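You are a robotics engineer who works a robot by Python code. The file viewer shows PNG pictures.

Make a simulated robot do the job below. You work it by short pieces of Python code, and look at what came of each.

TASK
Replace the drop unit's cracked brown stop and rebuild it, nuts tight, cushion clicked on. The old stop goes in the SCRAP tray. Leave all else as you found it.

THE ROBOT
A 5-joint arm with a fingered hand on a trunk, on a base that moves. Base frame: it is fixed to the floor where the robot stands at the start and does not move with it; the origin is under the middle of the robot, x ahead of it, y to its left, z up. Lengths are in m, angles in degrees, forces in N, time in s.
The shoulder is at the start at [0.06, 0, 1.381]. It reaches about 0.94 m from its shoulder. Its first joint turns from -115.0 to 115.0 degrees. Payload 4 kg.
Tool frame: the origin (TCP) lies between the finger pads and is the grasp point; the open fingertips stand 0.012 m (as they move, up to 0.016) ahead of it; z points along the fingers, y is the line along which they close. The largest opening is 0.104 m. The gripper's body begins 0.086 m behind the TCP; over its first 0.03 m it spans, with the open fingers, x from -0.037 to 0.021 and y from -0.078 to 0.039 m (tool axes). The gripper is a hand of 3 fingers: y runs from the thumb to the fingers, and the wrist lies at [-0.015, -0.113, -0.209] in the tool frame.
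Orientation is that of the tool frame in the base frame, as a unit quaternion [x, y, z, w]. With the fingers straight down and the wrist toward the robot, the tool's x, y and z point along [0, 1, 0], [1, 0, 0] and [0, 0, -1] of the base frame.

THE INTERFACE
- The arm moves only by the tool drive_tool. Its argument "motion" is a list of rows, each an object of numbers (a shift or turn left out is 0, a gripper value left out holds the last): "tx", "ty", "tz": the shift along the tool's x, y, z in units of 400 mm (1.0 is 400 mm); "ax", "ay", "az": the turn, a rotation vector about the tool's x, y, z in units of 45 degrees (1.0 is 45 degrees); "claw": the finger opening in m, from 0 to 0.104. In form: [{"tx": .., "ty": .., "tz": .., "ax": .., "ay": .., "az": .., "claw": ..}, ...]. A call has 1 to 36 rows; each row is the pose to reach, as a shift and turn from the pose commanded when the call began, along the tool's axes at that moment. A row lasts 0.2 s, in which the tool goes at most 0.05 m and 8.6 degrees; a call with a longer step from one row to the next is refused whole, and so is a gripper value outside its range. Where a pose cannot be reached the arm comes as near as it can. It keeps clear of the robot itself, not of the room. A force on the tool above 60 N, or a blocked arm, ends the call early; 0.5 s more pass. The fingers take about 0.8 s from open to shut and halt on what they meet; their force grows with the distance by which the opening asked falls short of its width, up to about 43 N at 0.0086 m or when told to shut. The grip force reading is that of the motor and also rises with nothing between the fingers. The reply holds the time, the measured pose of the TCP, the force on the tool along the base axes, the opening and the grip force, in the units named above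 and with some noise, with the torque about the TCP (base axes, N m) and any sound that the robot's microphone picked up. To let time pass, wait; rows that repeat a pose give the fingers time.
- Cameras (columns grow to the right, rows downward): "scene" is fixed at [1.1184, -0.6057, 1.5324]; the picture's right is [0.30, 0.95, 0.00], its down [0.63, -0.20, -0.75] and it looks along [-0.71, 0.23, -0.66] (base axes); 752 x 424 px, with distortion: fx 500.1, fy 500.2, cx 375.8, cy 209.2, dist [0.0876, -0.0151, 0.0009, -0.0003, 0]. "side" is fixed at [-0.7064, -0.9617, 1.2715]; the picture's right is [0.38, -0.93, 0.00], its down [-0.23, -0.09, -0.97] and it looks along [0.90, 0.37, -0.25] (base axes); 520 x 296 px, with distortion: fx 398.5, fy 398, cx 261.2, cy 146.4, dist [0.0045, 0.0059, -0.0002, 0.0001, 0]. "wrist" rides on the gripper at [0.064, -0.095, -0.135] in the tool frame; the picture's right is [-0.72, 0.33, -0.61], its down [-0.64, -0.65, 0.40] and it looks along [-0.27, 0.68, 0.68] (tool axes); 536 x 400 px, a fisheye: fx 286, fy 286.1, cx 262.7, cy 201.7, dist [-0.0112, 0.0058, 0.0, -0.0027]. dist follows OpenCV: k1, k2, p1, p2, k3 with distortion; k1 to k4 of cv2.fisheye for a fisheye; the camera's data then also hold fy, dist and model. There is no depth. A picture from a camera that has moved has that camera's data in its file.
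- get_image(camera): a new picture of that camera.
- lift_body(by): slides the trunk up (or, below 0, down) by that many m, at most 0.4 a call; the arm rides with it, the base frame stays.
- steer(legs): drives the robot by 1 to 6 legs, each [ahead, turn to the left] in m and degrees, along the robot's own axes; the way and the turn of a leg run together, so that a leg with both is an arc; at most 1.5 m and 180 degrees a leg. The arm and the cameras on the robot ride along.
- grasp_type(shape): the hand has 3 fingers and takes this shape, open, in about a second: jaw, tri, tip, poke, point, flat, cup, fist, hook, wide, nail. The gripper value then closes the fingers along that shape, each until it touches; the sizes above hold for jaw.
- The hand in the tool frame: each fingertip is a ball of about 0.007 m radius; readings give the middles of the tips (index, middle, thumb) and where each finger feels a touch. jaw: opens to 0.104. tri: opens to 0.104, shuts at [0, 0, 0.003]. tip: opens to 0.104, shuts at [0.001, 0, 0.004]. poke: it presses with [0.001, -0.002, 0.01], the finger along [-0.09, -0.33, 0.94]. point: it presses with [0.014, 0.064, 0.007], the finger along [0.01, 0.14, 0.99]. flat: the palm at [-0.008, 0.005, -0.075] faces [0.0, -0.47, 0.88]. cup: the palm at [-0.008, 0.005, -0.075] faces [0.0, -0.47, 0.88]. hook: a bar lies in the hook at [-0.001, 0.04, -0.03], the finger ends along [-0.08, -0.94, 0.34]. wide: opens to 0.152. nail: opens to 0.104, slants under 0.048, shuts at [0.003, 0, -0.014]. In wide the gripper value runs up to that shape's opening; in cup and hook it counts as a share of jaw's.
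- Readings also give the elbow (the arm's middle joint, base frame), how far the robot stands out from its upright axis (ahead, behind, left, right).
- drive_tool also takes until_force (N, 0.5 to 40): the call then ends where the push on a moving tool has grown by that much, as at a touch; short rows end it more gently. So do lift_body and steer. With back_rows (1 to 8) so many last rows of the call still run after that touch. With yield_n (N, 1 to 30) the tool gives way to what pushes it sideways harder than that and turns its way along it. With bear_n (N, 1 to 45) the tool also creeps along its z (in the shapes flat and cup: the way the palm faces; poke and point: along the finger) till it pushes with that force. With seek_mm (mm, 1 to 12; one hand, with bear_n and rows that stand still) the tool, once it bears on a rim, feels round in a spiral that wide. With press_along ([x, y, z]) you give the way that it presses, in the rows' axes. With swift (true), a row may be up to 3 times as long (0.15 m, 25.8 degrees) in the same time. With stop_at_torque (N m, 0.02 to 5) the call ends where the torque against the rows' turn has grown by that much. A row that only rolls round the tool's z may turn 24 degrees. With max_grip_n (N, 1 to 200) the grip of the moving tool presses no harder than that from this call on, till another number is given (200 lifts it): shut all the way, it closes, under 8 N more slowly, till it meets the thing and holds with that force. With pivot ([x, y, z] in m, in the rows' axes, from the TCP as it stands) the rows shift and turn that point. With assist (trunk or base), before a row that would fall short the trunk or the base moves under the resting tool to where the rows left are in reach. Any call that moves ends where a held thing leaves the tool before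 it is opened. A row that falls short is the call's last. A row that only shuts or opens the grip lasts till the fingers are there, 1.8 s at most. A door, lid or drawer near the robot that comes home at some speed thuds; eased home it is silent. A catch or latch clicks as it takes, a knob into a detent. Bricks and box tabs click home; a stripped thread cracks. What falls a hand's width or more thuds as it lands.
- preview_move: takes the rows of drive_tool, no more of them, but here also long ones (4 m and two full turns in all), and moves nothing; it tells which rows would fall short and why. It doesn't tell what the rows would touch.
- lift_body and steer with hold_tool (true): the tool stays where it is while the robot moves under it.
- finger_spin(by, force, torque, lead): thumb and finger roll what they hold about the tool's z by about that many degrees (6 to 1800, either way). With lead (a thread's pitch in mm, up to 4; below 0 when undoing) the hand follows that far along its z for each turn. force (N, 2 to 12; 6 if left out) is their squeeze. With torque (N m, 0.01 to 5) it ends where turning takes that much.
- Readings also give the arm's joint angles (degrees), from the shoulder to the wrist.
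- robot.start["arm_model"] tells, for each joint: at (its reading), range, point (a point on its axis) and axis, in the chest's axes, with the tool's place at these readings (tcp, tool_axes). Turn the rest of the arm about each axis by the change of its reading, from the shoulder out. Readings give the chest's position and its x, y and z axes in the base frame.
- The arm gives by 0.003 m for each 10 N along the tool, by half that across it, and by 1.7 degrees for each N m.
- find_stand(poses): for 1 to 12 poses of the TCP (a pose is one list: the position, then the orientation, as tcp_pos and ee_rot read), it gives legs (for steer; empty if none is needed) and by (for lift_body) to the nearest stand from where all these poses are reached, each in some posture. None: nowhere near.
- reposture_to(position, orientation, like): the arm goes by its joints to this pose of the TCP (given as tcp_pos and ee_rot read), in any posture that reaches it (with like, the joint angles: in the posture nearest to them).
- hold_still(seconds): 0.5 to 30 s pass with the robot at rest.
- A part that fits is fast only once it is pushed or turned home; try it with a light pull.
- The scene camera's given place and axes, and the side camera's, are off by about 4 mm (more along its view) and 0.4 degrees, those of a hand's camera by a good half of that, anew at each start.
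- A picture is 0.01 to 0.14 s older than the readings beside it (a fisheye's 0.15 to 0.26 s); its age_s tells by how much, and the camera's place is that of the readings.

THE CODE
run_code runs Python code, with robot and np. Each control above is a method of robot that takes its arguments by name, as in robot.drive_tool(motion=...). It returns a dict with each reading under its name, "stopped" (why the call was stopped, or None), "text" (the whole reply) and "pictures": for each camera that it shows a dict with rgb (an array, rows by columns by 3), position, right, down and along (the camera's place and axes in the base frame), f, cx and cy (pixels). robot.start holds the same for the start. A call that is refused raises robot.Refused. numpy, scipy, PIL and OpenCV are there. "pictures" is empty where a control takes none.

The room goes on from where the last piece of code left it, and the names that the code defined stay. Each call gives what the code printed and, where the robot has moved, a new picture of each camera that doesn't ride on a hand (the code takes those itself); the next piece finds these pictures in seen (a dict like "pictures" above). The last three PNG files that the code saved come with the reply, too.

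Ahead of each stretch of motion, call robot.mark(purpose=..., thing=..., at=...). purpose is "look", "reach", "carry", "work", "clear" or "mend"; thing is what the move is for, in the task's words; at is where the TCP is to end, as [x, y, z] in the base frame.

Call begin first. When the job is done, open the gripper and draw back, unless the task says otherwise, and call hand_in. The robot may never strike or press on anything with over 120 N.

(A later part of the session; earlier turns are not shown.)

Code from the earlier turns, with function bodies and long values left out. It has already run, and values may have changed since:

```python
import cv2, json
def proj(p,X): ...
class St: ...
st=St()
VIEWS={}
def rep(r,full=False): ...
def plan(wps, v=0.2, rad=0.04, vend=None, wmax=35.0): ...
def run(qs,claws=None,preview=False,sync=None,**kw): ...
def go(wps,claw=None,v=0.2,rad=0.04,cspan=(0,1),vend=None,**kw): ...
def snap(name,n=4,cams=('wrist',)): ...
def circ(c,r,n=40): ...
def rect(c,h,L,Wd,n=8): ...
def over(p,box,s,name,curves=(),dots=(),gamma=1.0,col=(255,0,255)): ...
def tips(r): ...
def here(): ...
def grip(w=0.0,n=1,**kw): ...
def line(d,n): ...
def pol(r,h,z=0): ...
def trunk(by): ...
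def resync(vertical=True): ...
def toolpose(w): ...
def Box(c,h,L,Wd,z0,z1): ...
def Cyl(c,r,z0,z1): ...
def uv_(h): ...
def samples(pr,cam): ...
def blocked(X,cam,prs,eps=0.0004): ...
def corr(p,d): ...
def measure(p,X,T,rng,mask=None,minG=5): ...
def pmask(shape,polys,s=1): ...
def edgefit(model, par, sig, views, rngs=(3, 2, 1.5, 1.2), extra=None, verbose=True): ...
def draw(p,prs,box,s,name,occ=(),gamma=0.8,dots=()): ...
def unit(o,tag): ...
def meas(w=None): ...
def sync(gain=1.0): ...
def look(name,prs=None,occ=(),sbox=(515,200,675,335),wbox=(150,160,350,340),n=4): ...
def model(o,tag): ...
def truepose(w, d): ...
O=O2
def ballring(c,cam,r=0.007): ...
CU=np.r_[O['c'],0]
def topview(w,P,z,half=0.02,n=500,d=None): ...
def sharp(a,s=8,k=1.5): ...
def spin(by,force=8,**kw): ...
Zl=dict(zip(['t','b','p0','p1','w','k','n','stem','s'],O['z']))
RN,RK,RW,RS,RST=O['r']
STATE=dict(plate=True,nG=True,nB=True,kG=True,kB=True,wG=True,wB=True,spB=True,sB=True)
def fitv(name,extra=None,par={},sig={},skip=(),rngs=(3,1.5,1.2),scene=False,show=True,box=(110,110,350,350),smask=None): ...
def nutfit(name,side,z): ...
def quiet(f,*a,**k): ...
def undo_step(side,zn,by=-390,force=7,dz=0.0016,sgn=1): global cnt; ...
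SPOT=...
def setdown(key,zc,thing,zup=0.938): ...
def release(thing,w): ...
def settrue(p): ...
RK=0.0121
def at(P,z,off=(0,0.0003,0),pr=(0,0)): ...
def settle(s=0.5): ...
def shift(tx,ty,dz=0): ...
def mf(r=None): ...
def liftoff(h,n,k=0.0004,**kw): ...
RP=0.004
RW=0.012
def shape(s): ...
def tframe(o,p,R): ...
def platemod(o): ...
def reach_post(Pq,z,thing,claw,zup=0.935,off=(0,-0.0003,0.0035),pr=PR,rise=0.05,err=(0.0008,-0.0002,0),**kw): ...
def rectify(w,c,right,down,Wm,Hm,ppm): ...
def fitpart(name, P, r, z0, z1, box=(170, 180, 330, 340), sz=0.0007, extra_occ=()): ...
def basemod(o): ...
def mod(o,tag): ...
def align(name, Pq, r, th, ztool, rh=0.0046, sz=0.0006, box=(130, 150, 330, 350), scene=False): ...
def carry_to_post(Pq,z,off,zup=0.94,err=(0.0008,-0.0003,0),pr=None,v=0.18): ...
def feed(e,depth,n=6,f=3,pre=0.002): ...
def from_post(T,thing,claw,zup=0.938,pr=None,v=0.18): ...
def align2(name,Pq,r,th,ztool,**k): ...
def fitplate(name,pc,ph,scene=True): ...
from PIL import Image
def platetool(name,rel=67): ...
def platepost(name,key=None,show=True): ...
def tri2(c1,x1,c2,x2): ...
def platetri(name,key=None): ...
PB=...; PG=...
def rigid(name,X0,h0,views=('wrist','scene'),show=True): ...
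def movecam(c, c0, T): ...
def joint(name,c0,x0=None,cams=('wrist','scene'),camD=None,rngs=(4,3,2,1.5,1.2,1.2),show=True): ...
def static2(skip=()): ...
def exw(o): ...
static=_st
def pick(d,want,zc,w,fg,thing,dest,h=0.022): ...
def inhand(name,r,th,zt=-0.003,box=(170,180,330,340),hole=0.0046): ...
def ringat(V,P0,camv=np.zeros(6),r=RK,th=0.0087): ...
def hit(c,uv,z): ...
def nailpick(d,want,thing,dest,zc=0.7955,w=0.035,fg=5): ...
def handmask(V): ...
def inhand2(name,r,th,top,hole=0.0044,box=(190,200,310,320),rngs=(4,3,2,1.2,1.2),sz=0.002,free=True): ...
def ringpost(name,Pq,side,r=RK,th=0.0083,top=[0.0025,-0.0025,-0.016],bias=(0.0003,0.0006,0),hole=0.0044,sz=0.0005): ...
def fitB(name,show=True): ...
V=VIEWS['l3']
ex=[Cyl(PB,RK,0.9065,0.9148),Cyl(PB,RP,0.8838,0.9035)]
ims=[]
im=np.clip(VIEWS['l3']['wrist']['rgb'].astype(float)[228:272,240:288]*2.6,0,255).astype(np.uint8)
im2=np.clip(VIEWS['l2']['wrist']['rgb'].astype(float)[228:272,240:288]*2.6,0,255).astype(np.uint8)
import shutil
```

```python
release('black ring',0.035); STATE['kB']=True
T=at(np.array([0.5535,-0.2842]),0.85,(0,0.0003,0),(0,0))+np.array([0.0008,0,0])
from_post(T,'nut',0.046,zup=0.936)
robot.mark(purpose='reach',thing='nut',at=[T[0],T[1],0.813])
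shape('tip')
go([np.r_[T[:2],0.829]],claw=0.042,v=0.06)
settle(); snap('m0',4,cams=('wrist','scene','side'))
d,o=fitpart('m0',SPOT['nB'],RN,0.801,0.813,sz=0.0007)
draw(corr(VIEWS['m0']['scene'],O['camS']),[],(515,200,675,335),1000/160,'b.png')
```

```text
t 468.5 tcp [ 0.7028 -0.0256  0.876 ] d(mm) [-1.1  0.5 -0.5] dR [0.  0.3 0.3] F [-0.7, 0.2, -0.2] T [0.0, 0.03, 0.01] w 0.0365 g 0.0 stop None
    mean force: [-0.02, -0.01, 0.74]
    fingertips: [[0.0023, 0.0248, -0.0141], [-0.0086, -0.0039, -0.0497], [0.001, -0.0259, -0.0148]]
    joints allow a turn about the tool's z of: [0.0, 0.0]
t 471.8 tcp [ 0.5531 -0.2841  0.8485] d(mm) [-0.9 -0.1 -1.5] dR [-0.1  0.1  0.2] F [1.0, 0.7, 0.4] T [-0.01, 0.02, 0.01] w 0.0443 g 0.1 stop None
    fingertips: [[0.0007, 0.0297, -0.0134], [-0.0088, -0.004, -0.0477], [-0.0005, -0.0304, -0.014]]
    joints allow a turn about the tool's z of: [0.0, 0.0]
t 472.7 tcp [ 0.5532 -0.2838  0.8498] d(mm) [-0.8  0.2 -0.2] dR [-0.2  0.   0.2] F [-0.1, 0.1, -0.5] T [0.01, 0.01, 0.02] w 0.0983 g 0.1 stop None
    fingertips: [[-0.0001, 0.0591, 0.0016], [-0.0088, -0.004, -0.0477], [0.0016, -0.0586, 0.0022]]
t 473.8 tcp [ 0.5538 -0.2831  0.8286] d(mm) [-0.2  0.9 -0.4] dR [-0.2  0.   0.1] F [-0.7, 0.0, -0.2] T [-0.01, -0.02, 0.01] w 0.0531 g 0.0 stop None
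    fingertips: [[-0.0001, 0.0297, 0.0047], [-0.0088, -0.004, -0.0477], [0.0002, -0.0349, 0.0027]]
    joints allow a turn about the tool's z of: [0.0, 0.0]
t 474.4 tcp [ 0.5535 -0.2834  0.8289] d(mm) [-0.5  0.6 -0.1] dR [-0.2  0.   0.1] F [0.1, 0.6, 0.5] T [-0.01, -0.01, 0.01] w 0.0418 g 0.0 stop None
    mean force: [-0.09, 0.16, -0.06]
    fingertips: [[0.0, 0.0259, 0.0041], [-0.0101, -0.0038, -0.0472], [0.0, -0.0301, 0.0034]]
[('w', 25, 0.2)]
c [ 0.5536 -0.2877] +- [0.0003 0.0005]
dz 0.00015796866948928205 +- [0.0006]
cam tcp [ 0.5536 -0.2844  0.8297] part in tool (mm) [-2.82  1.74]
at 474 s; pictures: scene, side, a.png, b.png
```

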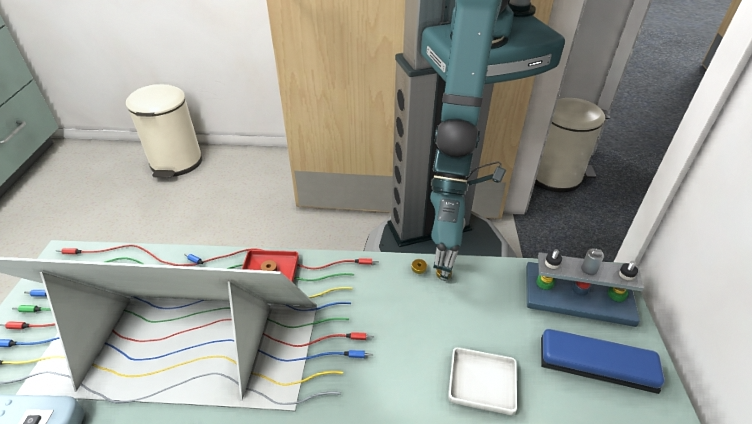

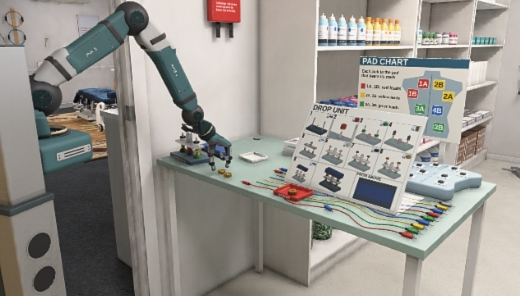

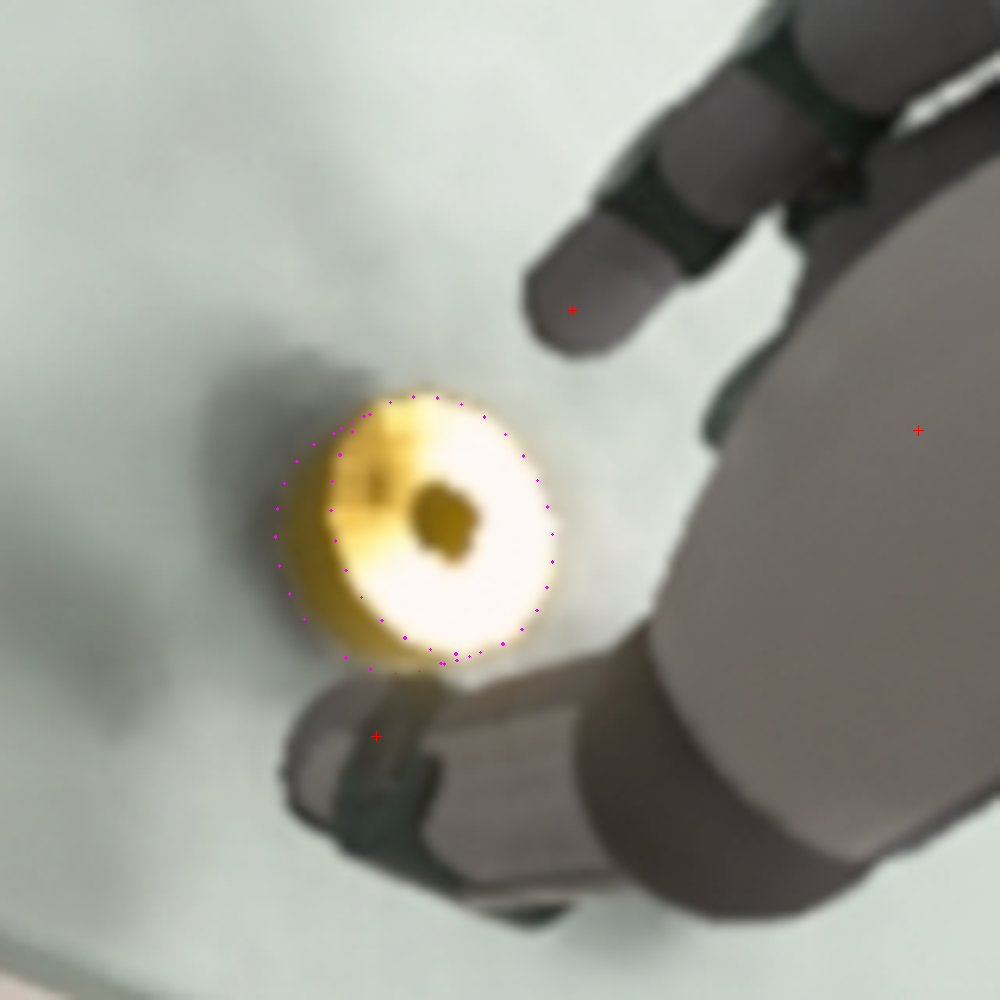

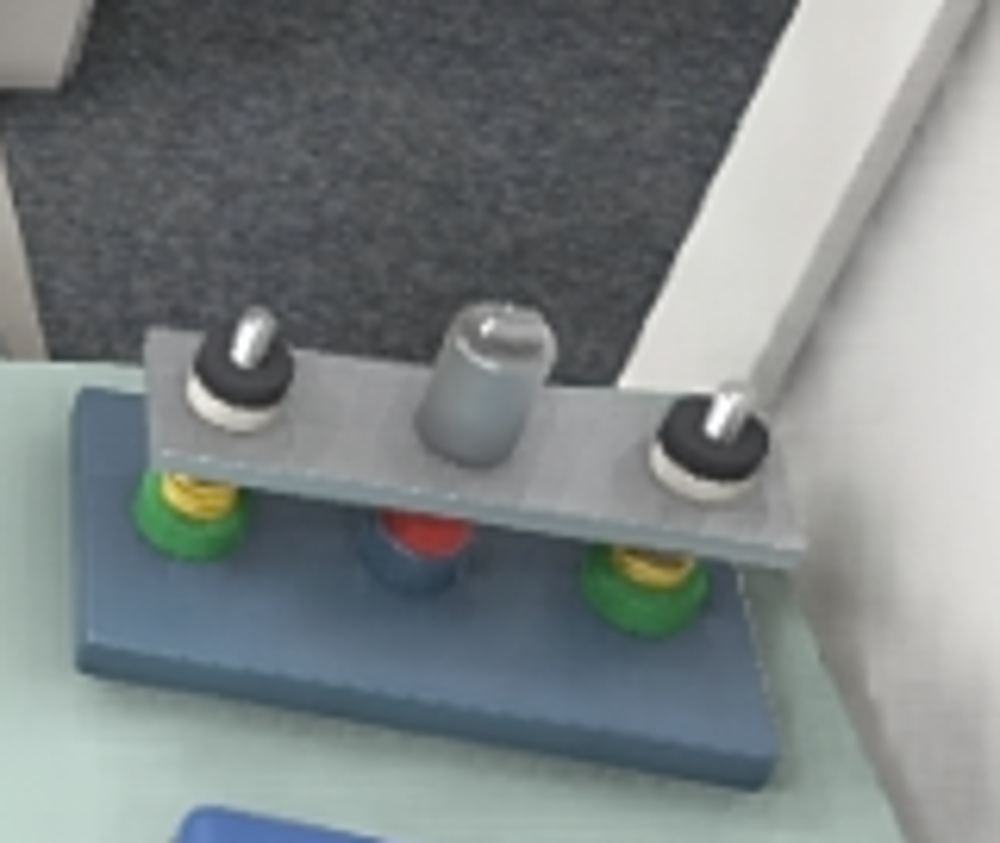

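```python
def nuttable(name,P0,sname='l0'):
    V=VIEWS[name]; w=V['wrist']
    def mod(o,t): return [Cyl(o['c'],o['r'],o['z0'],o['z1']),Cyl(o['c'],0.004,o['z1'],o['z1']+0.0002)],[]
    o=edgefit(mod,dict(c=np.array(P0[:2]),r=RN,z0=0.801,z1=0.813,camW=O['camW'],camS=O['camS'],camv=np.zeros(6)),dict(c=.003,r=.0003,z0=.001,z1=.002,camv=np.r_[[.0006]*3,[.001]*3]),[(w,['camW','camv'],handmask(V),'w'),(VIEWS[sname]['scene'],['camS'],None,'s')],rngs=(3,2,1.2,1.2))
    p,R=truepose(w,o['camv']); d=R.inv().apply(np.r_[o['c'],p[2]]-p); print('tcp',p,'in tool',(d*1000).round(2),'top below tcp',p[2]-o['z1'])
    draw(corr(w,O['camW']+o['camv']),mod(o,0)[0],(200,220,290,310),11,'a.png'); draw(corr(VIEWS[sname]['scene'],O['camS']),mod(o,0)[0],(405,250,460,290),18,'b.png'); return d,o
d,o=nuttable('m0',[0.5536,-0.287])
```

```text
[('w', 85, 0.42), ('s', 109, 0.19)]
c [ 0.5529 -0.2858] +- [0.0004 0.0003]
r 0.014192296106073251 +- [0.0001]
z0 0.8024842433828971 +- [0.0008]
z1 0.8147314548032327 +- [0.0005]
tcp [ 0.5533 -0.2842  0.8292] in tool [-1.65  0.51  0.01] top below tcp 0.01446058280077045
at 474 s; pictures: a.png, b.png
```

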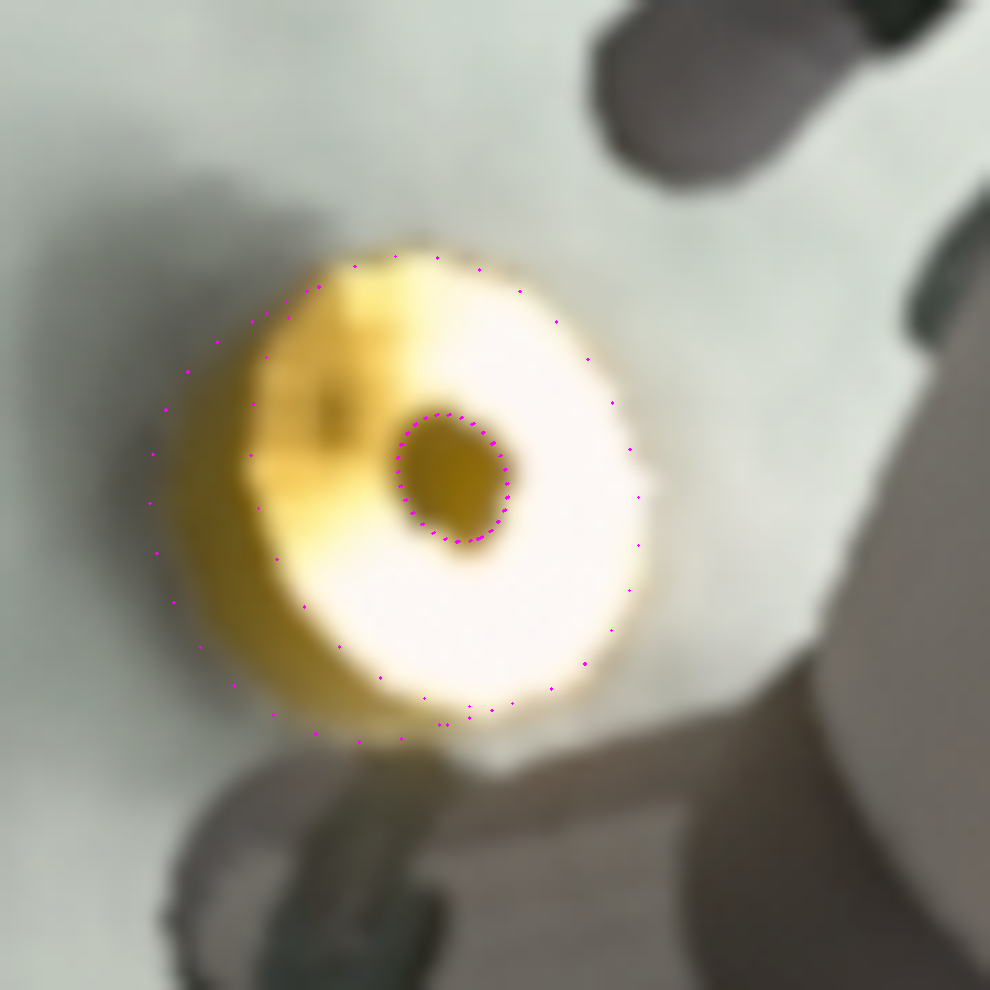

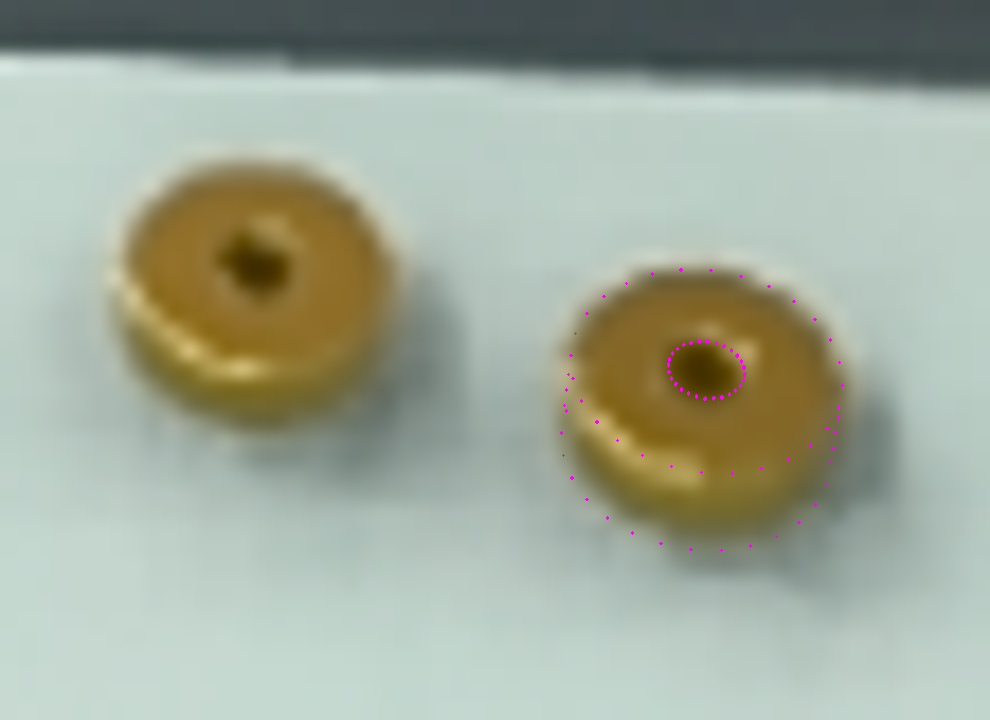

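```python
def pick2(d,want,dz,w,fg,thing,dest,h=0.022):
    e=np.array(d[:2])-np.array(want); q=shift(e[0],e[1],dz); q0=here(); dq=q-q0
    run([q0+dq*[1,1,0.35,0,0],q0+dq*[1,1,0.7,0,0],q0+dq*[1,1,0.9,0,0],q],[w]*4,until_force=3)
    grip(0,max_grip_n=fg); print('F',mf())
    robot.mark(purpose='carry',thing=thing,at=list(map(float,dest)))
    liftoff(h,3)
pick2(d,(0,0.0002),-0.0157,0.040,8,'nut',[PB[0],PB[1],0.909])
snap('m1',4,cams=('wrist','scene','side'))
inhand2('g2',0.0143,0.011,[0,0,0.001],hole=0.004); inhand2('g5',0.0143,0.011,[0,0,0.001],hole=0.004)
t,nt=inhand2('m1',0.0143,0.011,[0,0,-0.0012],hole=0.004,sz=0.001)
```

```text
t 475.5 tcp [ 0.5526 -0.2857  0.8133] d(mm) [-0.8 -0.1  0. ] dR [-0.2  0.   0.3] F [0.2, -0.5, -0.3] T [0.01, 0.02, 0.0] w 0.04 g 0.0 stop None
    fingertips: [[0.0004, 0.0265, 0.0041], [-0.0094, -0.0034, -0.0471], [-0.0009, -0.0272, 0.0045]]
    joints allow a turn about the tool's z of: [0.0, 0.0]
t 477.0 tcp [ 0.5528 -0.2858  0.8136] d(mm) [-0.6 -0.2  0.3] dR [-0.2  0.   0.3] F [-0.6, -0.1, 0.2] T [0.0, 0.0, 0.02] w 0.0222 g 7.9 stop None
    mean force: [0.09, -0.06, 0.29]
    fingertips: [[0.0014, 0.0177, 0.0038], [-0.0094, -0.0044, -0.0516], [-0.0006, -0.0201, 0.0033]]
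    touch: [[0.0007, 0.0136, 0.0042], -, [-0.0001, -0.0143, 0.0027]]
    joints allow a turn about the tool's z of: [0.0, 0.0]
F [ 0.09 -0.06  0.29]
t 478.0 tcp [ 0.553  -0.285   0.8344] d(mm) [-0.5  0.6 -0.9] dR [-0.2  0.   0.3] F [-0.6, 0.7, -0.5] T [-0.02, 0.0, -0.01] w 0.0223 g 7.7 stop None
    fingertips: [[0.0014, 0.0177, 0.0038], [-0.0079, -0.0032, -0.0576], [-0.0006, -0.0201, 0.0033]]
    touch: [[0.0008, 0.0126, 0.0043], -, [-0.0001, -0.0136, 0.0034]]
    joints allow a turn about the tool's z of: [0.0, 0.0]
g2 81 top in tool [0.14 0.49 0.65] normal in tool [-0.9 -2.4] bottom [ 0.31  0.95 11.64] sd [0.71 0.74 1.24] [1.3 1.9]
g5 71 top in tool [-0.37 -0.59 -0.36] normal in tool [2.6 1.4] bottom [-0.87 -0.85 10.62] sd [0.78 0.56 1.16] [1.3 1.9]
m1 73 top in tool [-0.57 -1.5  -1.03] normal in tool [-0.1 -6.8] bottom [-0.55 -0.2   9.89] sd [0.31 0.62 0.82] [1.7 1.9]
at 478 s; pictures: scene, side, a.png
```

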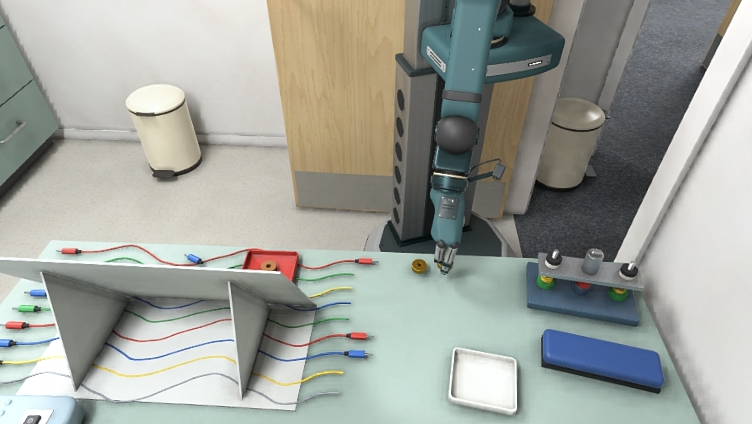

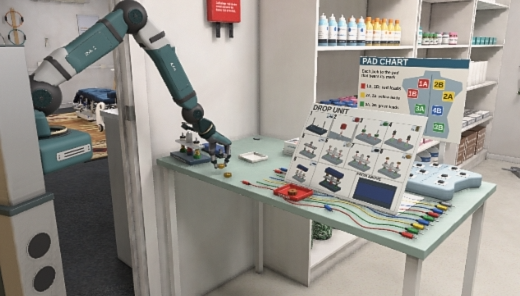

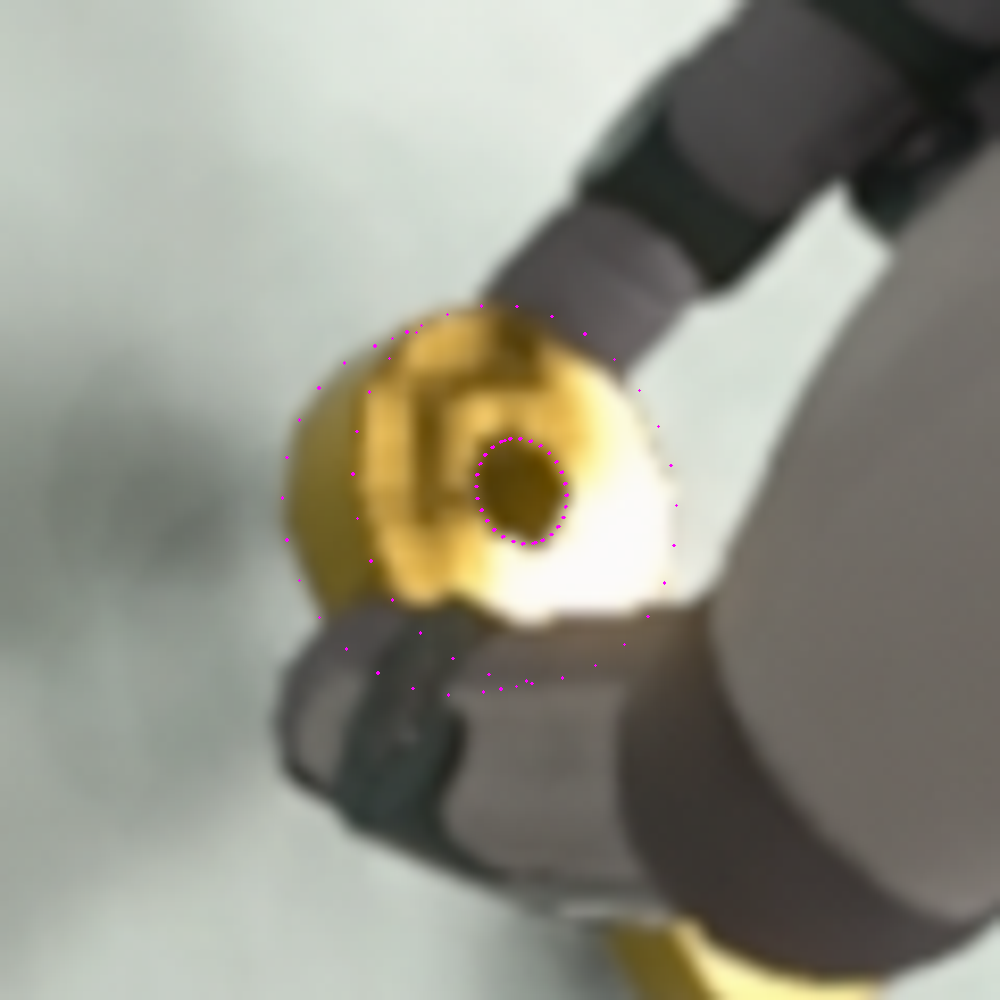

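```python
ims=[cv2.resize(np.clip(VIEWS[k]['wrist']['rgb'],0,255).astype(np.uint8)[220:300,210:285],None,fx=8,fy=8,interpolation=cv2.INTER_CUBIC) for k in('g2','g5','m1')]
Image.fromarray(np.hstack(ims)).save('c.png')
for th in(0.009,0.010,0.012):
    for k,z in(('g2',0.001),('g5',0.0),('m1',-0.0012)): inhand2(k,0.0143,th,[0,0,z],hole=0.004,sz=0.001)
Image.fromarray(cv2.resize(np.clip(VIEWS['m1']['side']['rgb'],0,255).astype(np.uint8)[145:185,205:250],None,fx=18,fy=18,interpolation=cv2.INTER_CUBIC)).save('d.png')
```

```text
g2 84 top in tool [0.3  0.23 0.36] normal in tool [-2.  -1.4] bottom [0.61 0.45 9.35] sd [0.5  0.52 0.86] [1.3 1.8]
g5 69 top in tool [-0.42 -0.52 -0.27] normal in tool [2.5 0.9] bottom [-0.81 -0.66  8.72] sd [0.6  0.43 0.87] [1.3 1.8]
m1 83 top in tool [ 0.27 -2.23 -2.13] normal in tool [-0.1 -3.1] bottom [ 0.29 -1.75  6.85] sd [0.33 0.64 0.85] [1.6 2.2]
g2 84 top in tool [0.19 0.4  0.56] normal in tool [-1.8 -1.7] bottom [ 0.5   0.7  10.55] sd [0.47 0.48 0.81] [1.2 1.7]
g5 73 top in tool [-0.37 -0.59 -0.37] normal in tool [2.4 1. ] bottom [-0.78 -0.77  9.62] sd [0.59 0.43 0.87] [1.4 1.9]
m1 79 top in tool [-0.19 -1.85 -1.54] normal in tool [-1.  -4.1] bottom [-0.02 -1.14  8.43] sd [0.3  0.59 0.79] [1.6 1.9]
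g2 81 top in tool [0.06 0.58 0.79] normal in tool [-0.5 -2.2] bottom [ 0.15  1.03 12.78] sd [0.52 0.54 0.89] [1.2 1.7]
g5 70 top in tool [-0.52 -0.37 -0.08] normal in tool [2.9 1. ] bottom [-1.12 -0.59 11.91] sd [0.57 0.41 0.84] [1.1 1.7]
m1 73 top in tool [-0.47 -1.59 -1.17] normal in tool [ 0.7 -6.2] bottom [-0.61 -0.3  10.76] sd [0.32 0.68 0.88] [1.8 1.8]
at 478 s; pictures: c.png, a.png, d.png
```

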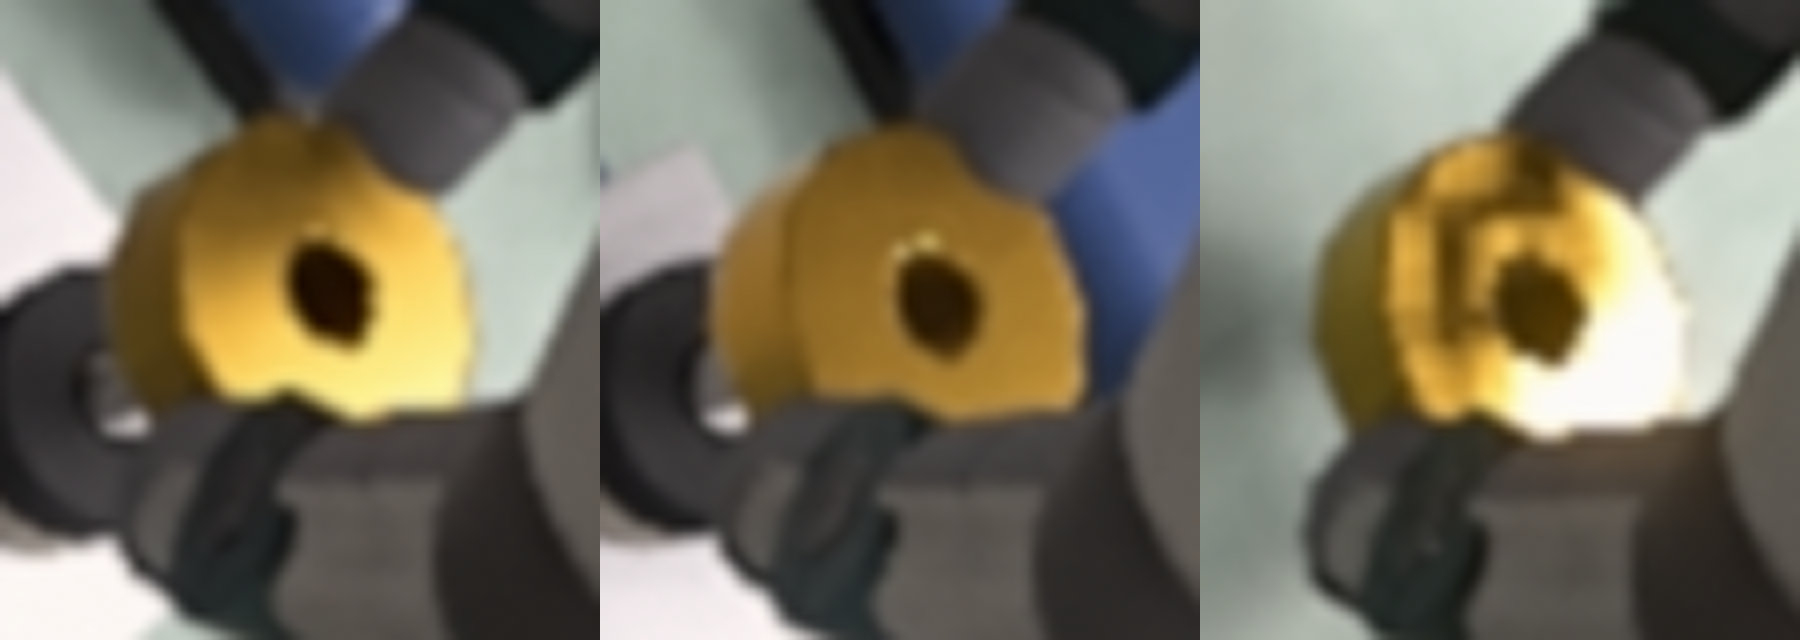

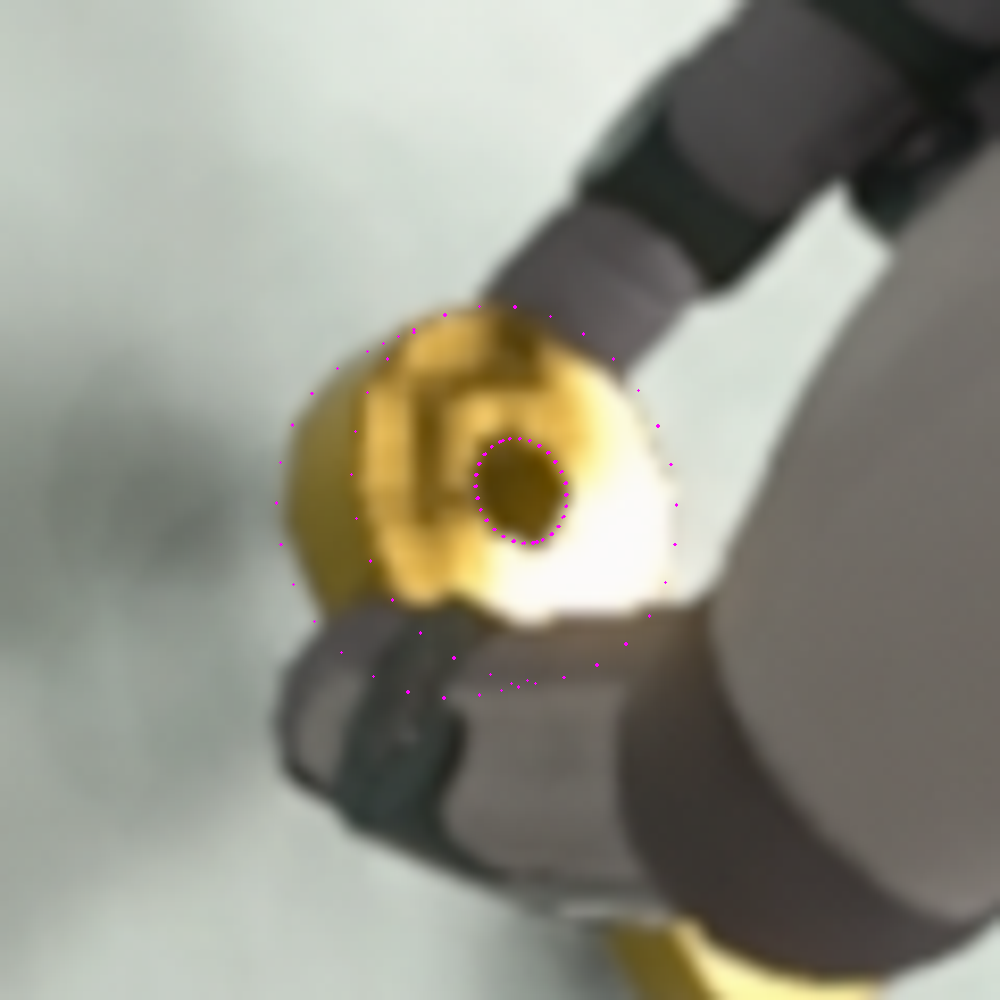

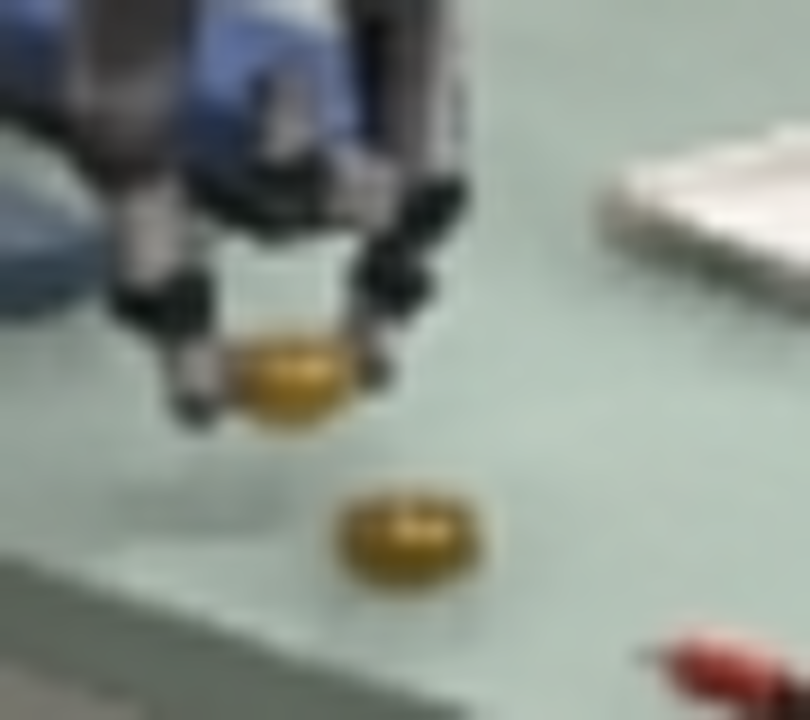

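```python
carry_to_post(PB,0.927,(0,-0.0009,0.011),zup=0.944,err=(-0.0003,0,0),v=0.17)
def fitP(name,side,occ,show=True,box=(170,180,330,340)):
    V=VIEWS[name]; w=V['wrist']; s=V['scene']; Pq=PB if side=='B' else PG
    p0,o0=static(('plate','wB','wG','kG','kB','nB','nG')); p0=[q for q in p0 if not(q[0]=='c' and abs(q[2]-RP)<1e-6)]
    def mod(o,t):
        prs=p0+[Box(o['pc'],o['ph'],*O['plate'],Zl['p0']+0.0003,Zl['p1']+0.0003),Cyl(o['pc'],RST,Zl['p1'],Zl['stem']+0.0003)]
        for k,P_ in(('G',PG),('B',PB)):
            prs+=[Cyl(o['w'+k],0.0117,Zl['p1'],0.8838),Cyl(o['k'+k],0.0119,0.8838,0.8922)]
            if STATE['n'+k] and k!=side: prs+=[Cyl(P_,0.0143,Zl['n']-0.011,Zl['n'])]
            elif k!=side: prs+=[Cyl(P_,RP,0.8922,0.9095)]
        return prs+[Cyl(Pq,RP,0.8922,0.905)],o0+occ
    sm=np.zeros((424,752),np.uint8); cs=corr(s,O['camS']); p,R=toolpose(w); U=proj(cs,np.array([p+R.apply(q) for q in([0,0.02,0.004],[0,-0.02,0.004],[0,0.05,-0.02],[-0.02,0.05,-0.03],[0,-0.04,-0.03],[0,0,-0.1],[-0.02,-0.02,-0.03],[0.02,0.04,-0.03])]))
    cv2.fillConvexPoly(sm,cv2.convexHull(U.astype(np.int32)),1); sm=cv2.dilate(sm,np.ones((9,9),np.uint8))
    o=edgefit(mod,dict(pc=np.array([0.6715,-0.0739]),ph=60.5,wG=PG[:2],wB=PB[:2],kG=PG[:2],kB=PB[:2],camW=O['camW'],camS=O['camS'],camv=np.zeros(6)),dict(pc=.0004,ph=.3,wG=.0004,wB=.0004,kG=.0004,kB=.0004,camv=np.r_[[.0012]*3,[.0015]*3]),[(w,['camW','camv'],handmask(V),'w'),(s,['camS'],sm,'s')],rngs=(3,1.5,1.2,1.2),verbose=False)
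    p,R=truepose(w,o['camv']); V['true']=(p,R); V['fit']=o; d=R.inv().apply(np.r_[Pq[:2],0.908]-p); print(name,'true',p,'true-cmd',((p-V['cmd'][0])*1000).round(1),'post in tool',(d*1000).round(2))
    if show: draw(corr(w,O['camW']+o['camv']),mod(o,0)[0],box,1000/(box[2]-box[0]),'a.png',occ)
    return d
def nutpost(name,side,zt=-0.0011):
    look(name,sbox=(525,215,595,285) if side=='G' else (595,225,665,295))
    t,nt=inhand2(name,0.0143,0.010,[0,-0.001,zt],hole=0.004,sz=0.0005); shutil.copy('a.png','c.png')
    p,R=toolpose(VIEWS[name]['wrist']); c=p+R.apply(t); d=fitP(name,side,[Cyl(c,0.0152,c[2]-0.012,c[2]+0.001)])
    print('post - nut top (tool mm)',((d-t)[:2]*1000).round(2),'post - nut bottom',((d-(t-nt*0.013))[:2]*1000).round(2)); return d,t,nt
if not st.r['stopped']:
    settle(); d,t,nt=nutpost('m2','B')
```

```text
t 481.0 tcp [ 0.7    -0.0228  0.9273] d(mm) [-2.4  0.1  0.3] dR [ 0.   0.2 -0. ] F [0.2, 0.1, -0.1] T [-0.03, 0.0, 0.02] w 0.0223 g 8.2 stop None
    fingertips: [[0.0014, 0.0177, 0.0038], [-0.0079, -0.0032, -0.0576], [-0.0006, -0.0201, 0.0033]]
    touch: [[0.001, 0.0129, 0.0039], -, [0.0005, -0.0138, 0.0033]]
    joints allow a turn about the tool's z of: [0.0, 0.0]
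t 481.5 tcp [ 0.7004 -0.0227  0.9271] d(mm) [-2.   0.2  0.1] dR [ 0.  0. -0.] F [-0.2, 0.4, -0.8] T [0.01, 0.02, 0.02] w 0.0223 g 8.3 stop None
    mean force: [-0.12, -0.19, -0.6]
    fingertips: [[0.0014, 0.0177, 0.0038], [-0.0079, -0.0032, -0.0576], [-0.0006, -0.0201, 0.0033]]
    touch: [[0.0008, 0.0123, 0.0041], -, [0.0005, -0.0132, 0.0038]]
cam-derived tcp [ 0.7008 -0.0213  0.9268]
m2 82 top in tool [-0.52 -1.7  -1.24] normal in tool [2.3 0.6] bottom [-0.92 -1.81  8.76] sd [0.33 0.25 0.48] [1.4 1.7]
m2 true [ 0.7017 -0.0217  0.9261] true-cmd [-0.7  1.1 -0.9] post in tool [-1.1  -0.44 18.07]
post - nut top (tool mm) [-0.58  1.26] post - nut bottom [-0.05  1.41]
at 481 s; pictures: scene, side, b.png, c.png, a.png
```

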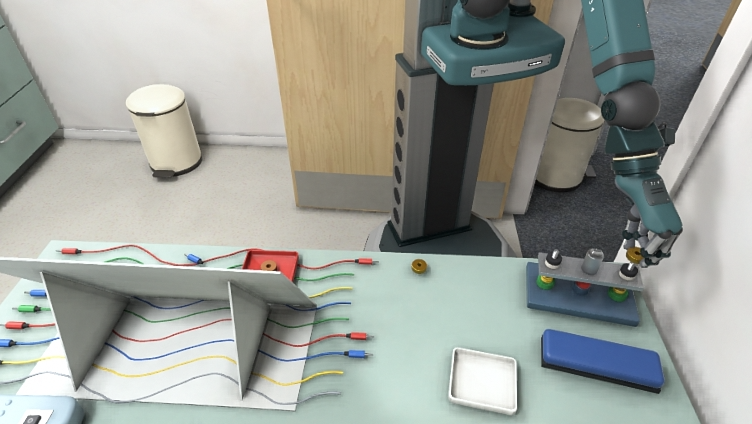

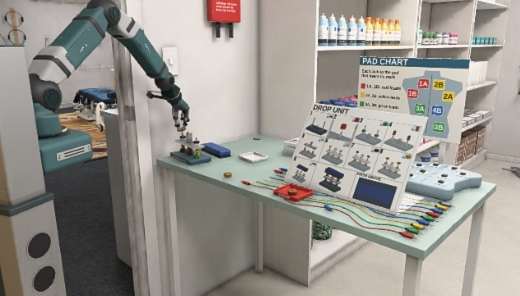

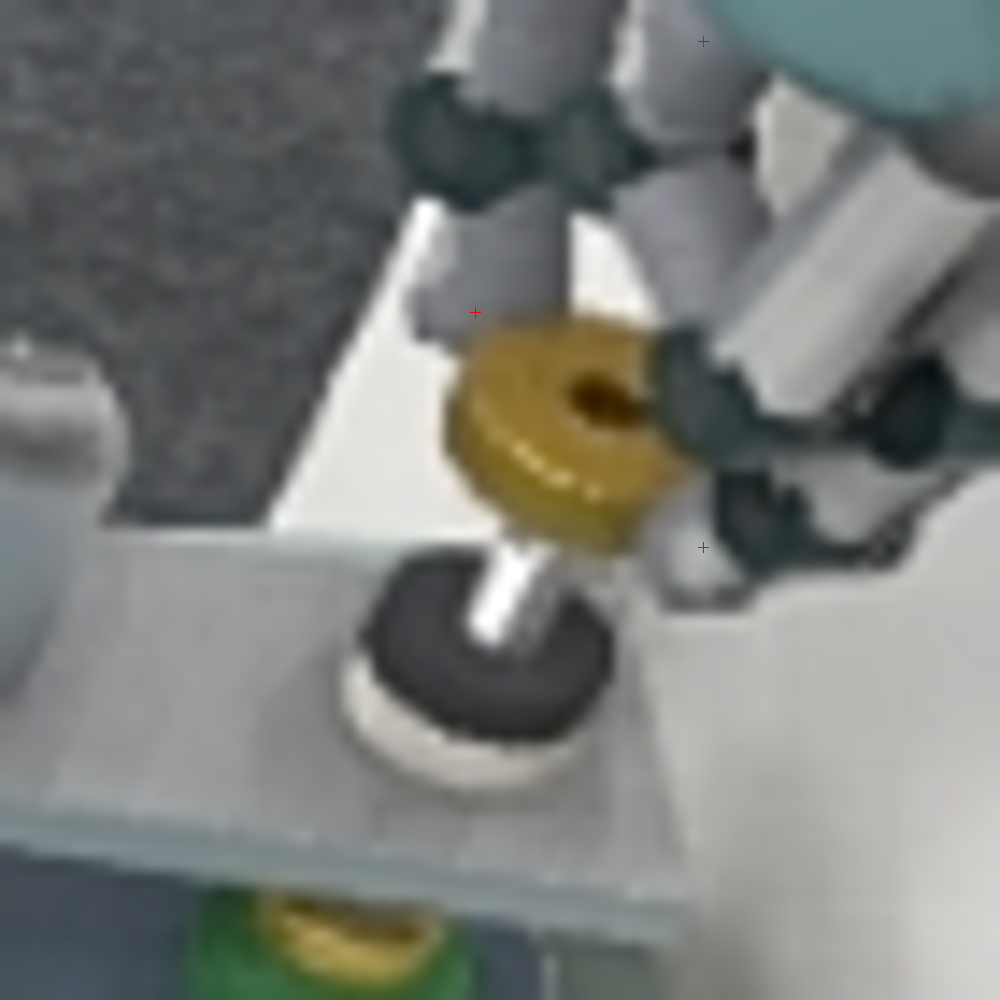

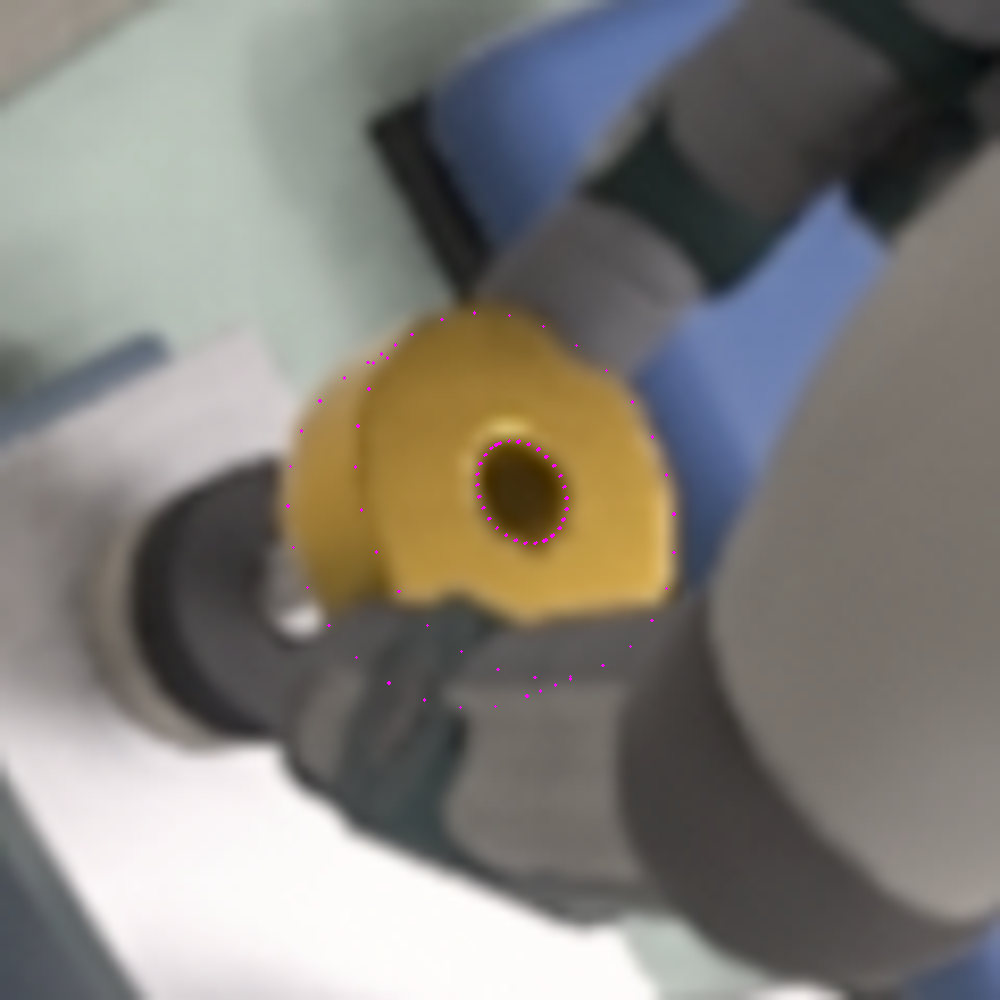

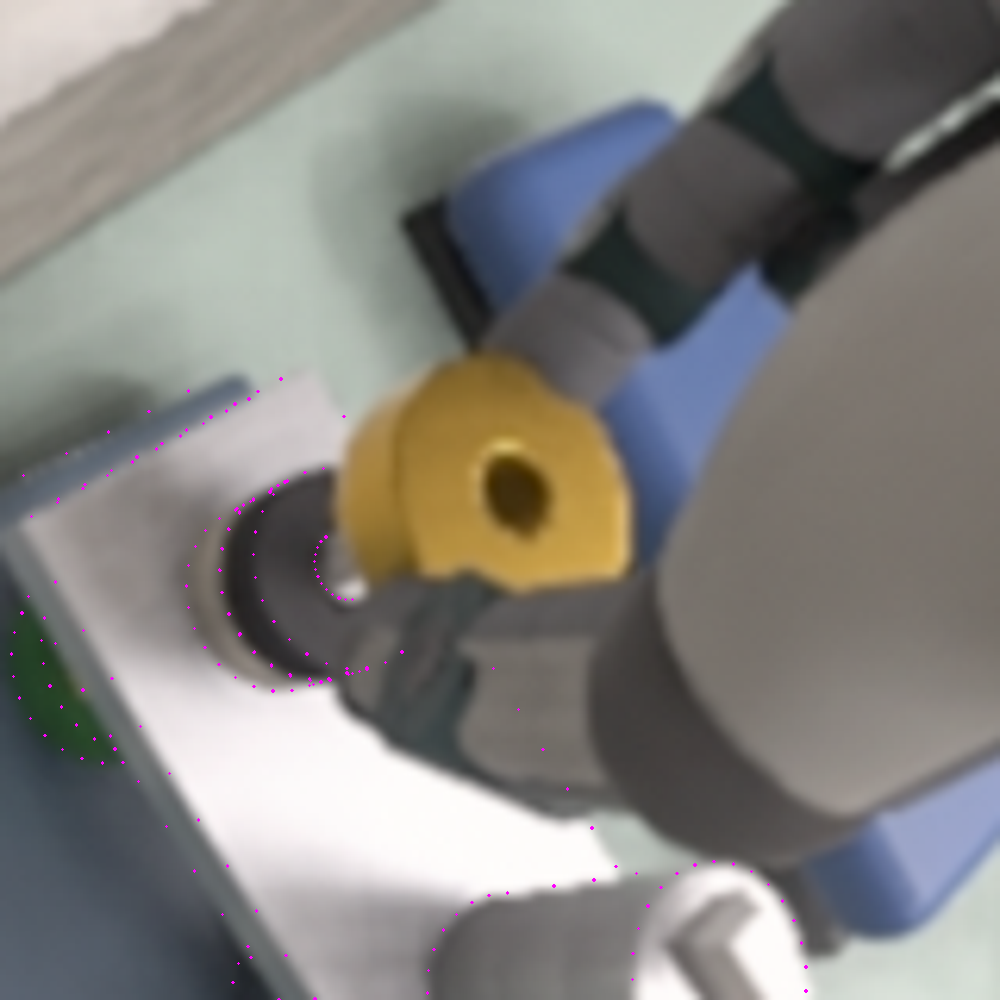

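```python
def nuttri(name,side,z0,show=True,refit=False):
    V=VIEWS[name]; w=V['wrist']; s=V['scene']; Pq=PB if side=='B' else PG
    if refit:
        p,R=toolpose(w); fitP(name,side,[Cyl(p,0.0155,z0-0.012,z0+0.001)],show=False)
    cv_=V['fit']['camv']; p,R=V['true']
    def mod(o,t): return [Cyl(o['c'],o['r'],o['z']-0.0105,o['z']),Cyl(o['c'],0.004,o['z'],o['z']+0.0002)],[]
    sm=np.zeros((424,752),np.uint8); cs=corr(s,O['camS']); U=proj(cs,np.array([p+R.apply(q) for q in([0,0.019,0.004],[0,-0.02,0.002],[-0.009,0.025,-0.03],[-0.009,0.045,-0.05])])).round().astype(int)
    cv2.circle(sm,tuple(map(int,U[0])),5,1,-1); cv2.circle(sm,tuple(map(int,U[1])),4,1,-1); cv2.line(sm,tuple(map(int,U[2])),tuple(map(int,U[3])),1,11)
    o=edgefit(mod,dict(c=Pq[:2],z=z0,r=0.0143,camW=O['camW']+cv_,camS=O['camS']),dict(c=.002,z=.002,r=.0002),[(w,['camW'],handmask(V),'w'),(s,['camS'],sm,'s')],rngs=(3,2,1.2,1.2),verbose=False)
    e=Pq[:2]-o['c']; print(name,'nut top %.4f'%o['z'],'r %.4f'%o['r'],'need world',(e*1000).round(2),'top in tool',(R.inv().apply(np.r_[o['c'],o['z']]-p)*1000).round(2))
    if show:
        draw(corr(w,O['camW']+cv_),mod(o,0)[0],(190,200,310,320),1000/120,'a.png'); draw(cs,mod(o,0)[0],(530,230,580,280) if side=='G' else (608,235,658,285),20,'b.png')
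    return e,float(o['z'])
nuttri('g3','B',0.911,False,True); nuttri('g5','B',0.926,False,True)
e,zn=nuttri('m2','B',0.9272)
```

```text
g3 true [ 0.7014 -0.0224  0.9127] true-cmd [0.6 0.4 1.1] post in tool [-0.39 -0.24  4.74]
g3 nut top 0.9111 r 0.0144 need world [ 0.51 -0.1 ] top in tool [-0.32 -0.75  1.61]
g5 true [ 0.7007 -0.0223  0.9251] true-cmd [ 0.6  0.5 -0.1] post in tool [-0.4   0.52 17.13]
g5 nut top 0.9256 r 0.0145 need world [ 1.17 -0.14] top in tool [-0.38 -0.67 -0.44]
m2 nut top 0.9279 r 0.0144 need world [ 1.55 -0.92] top in tool [-0.28 -2.08 -1.78]
at 481 s; pictures: a.png, b.png
```

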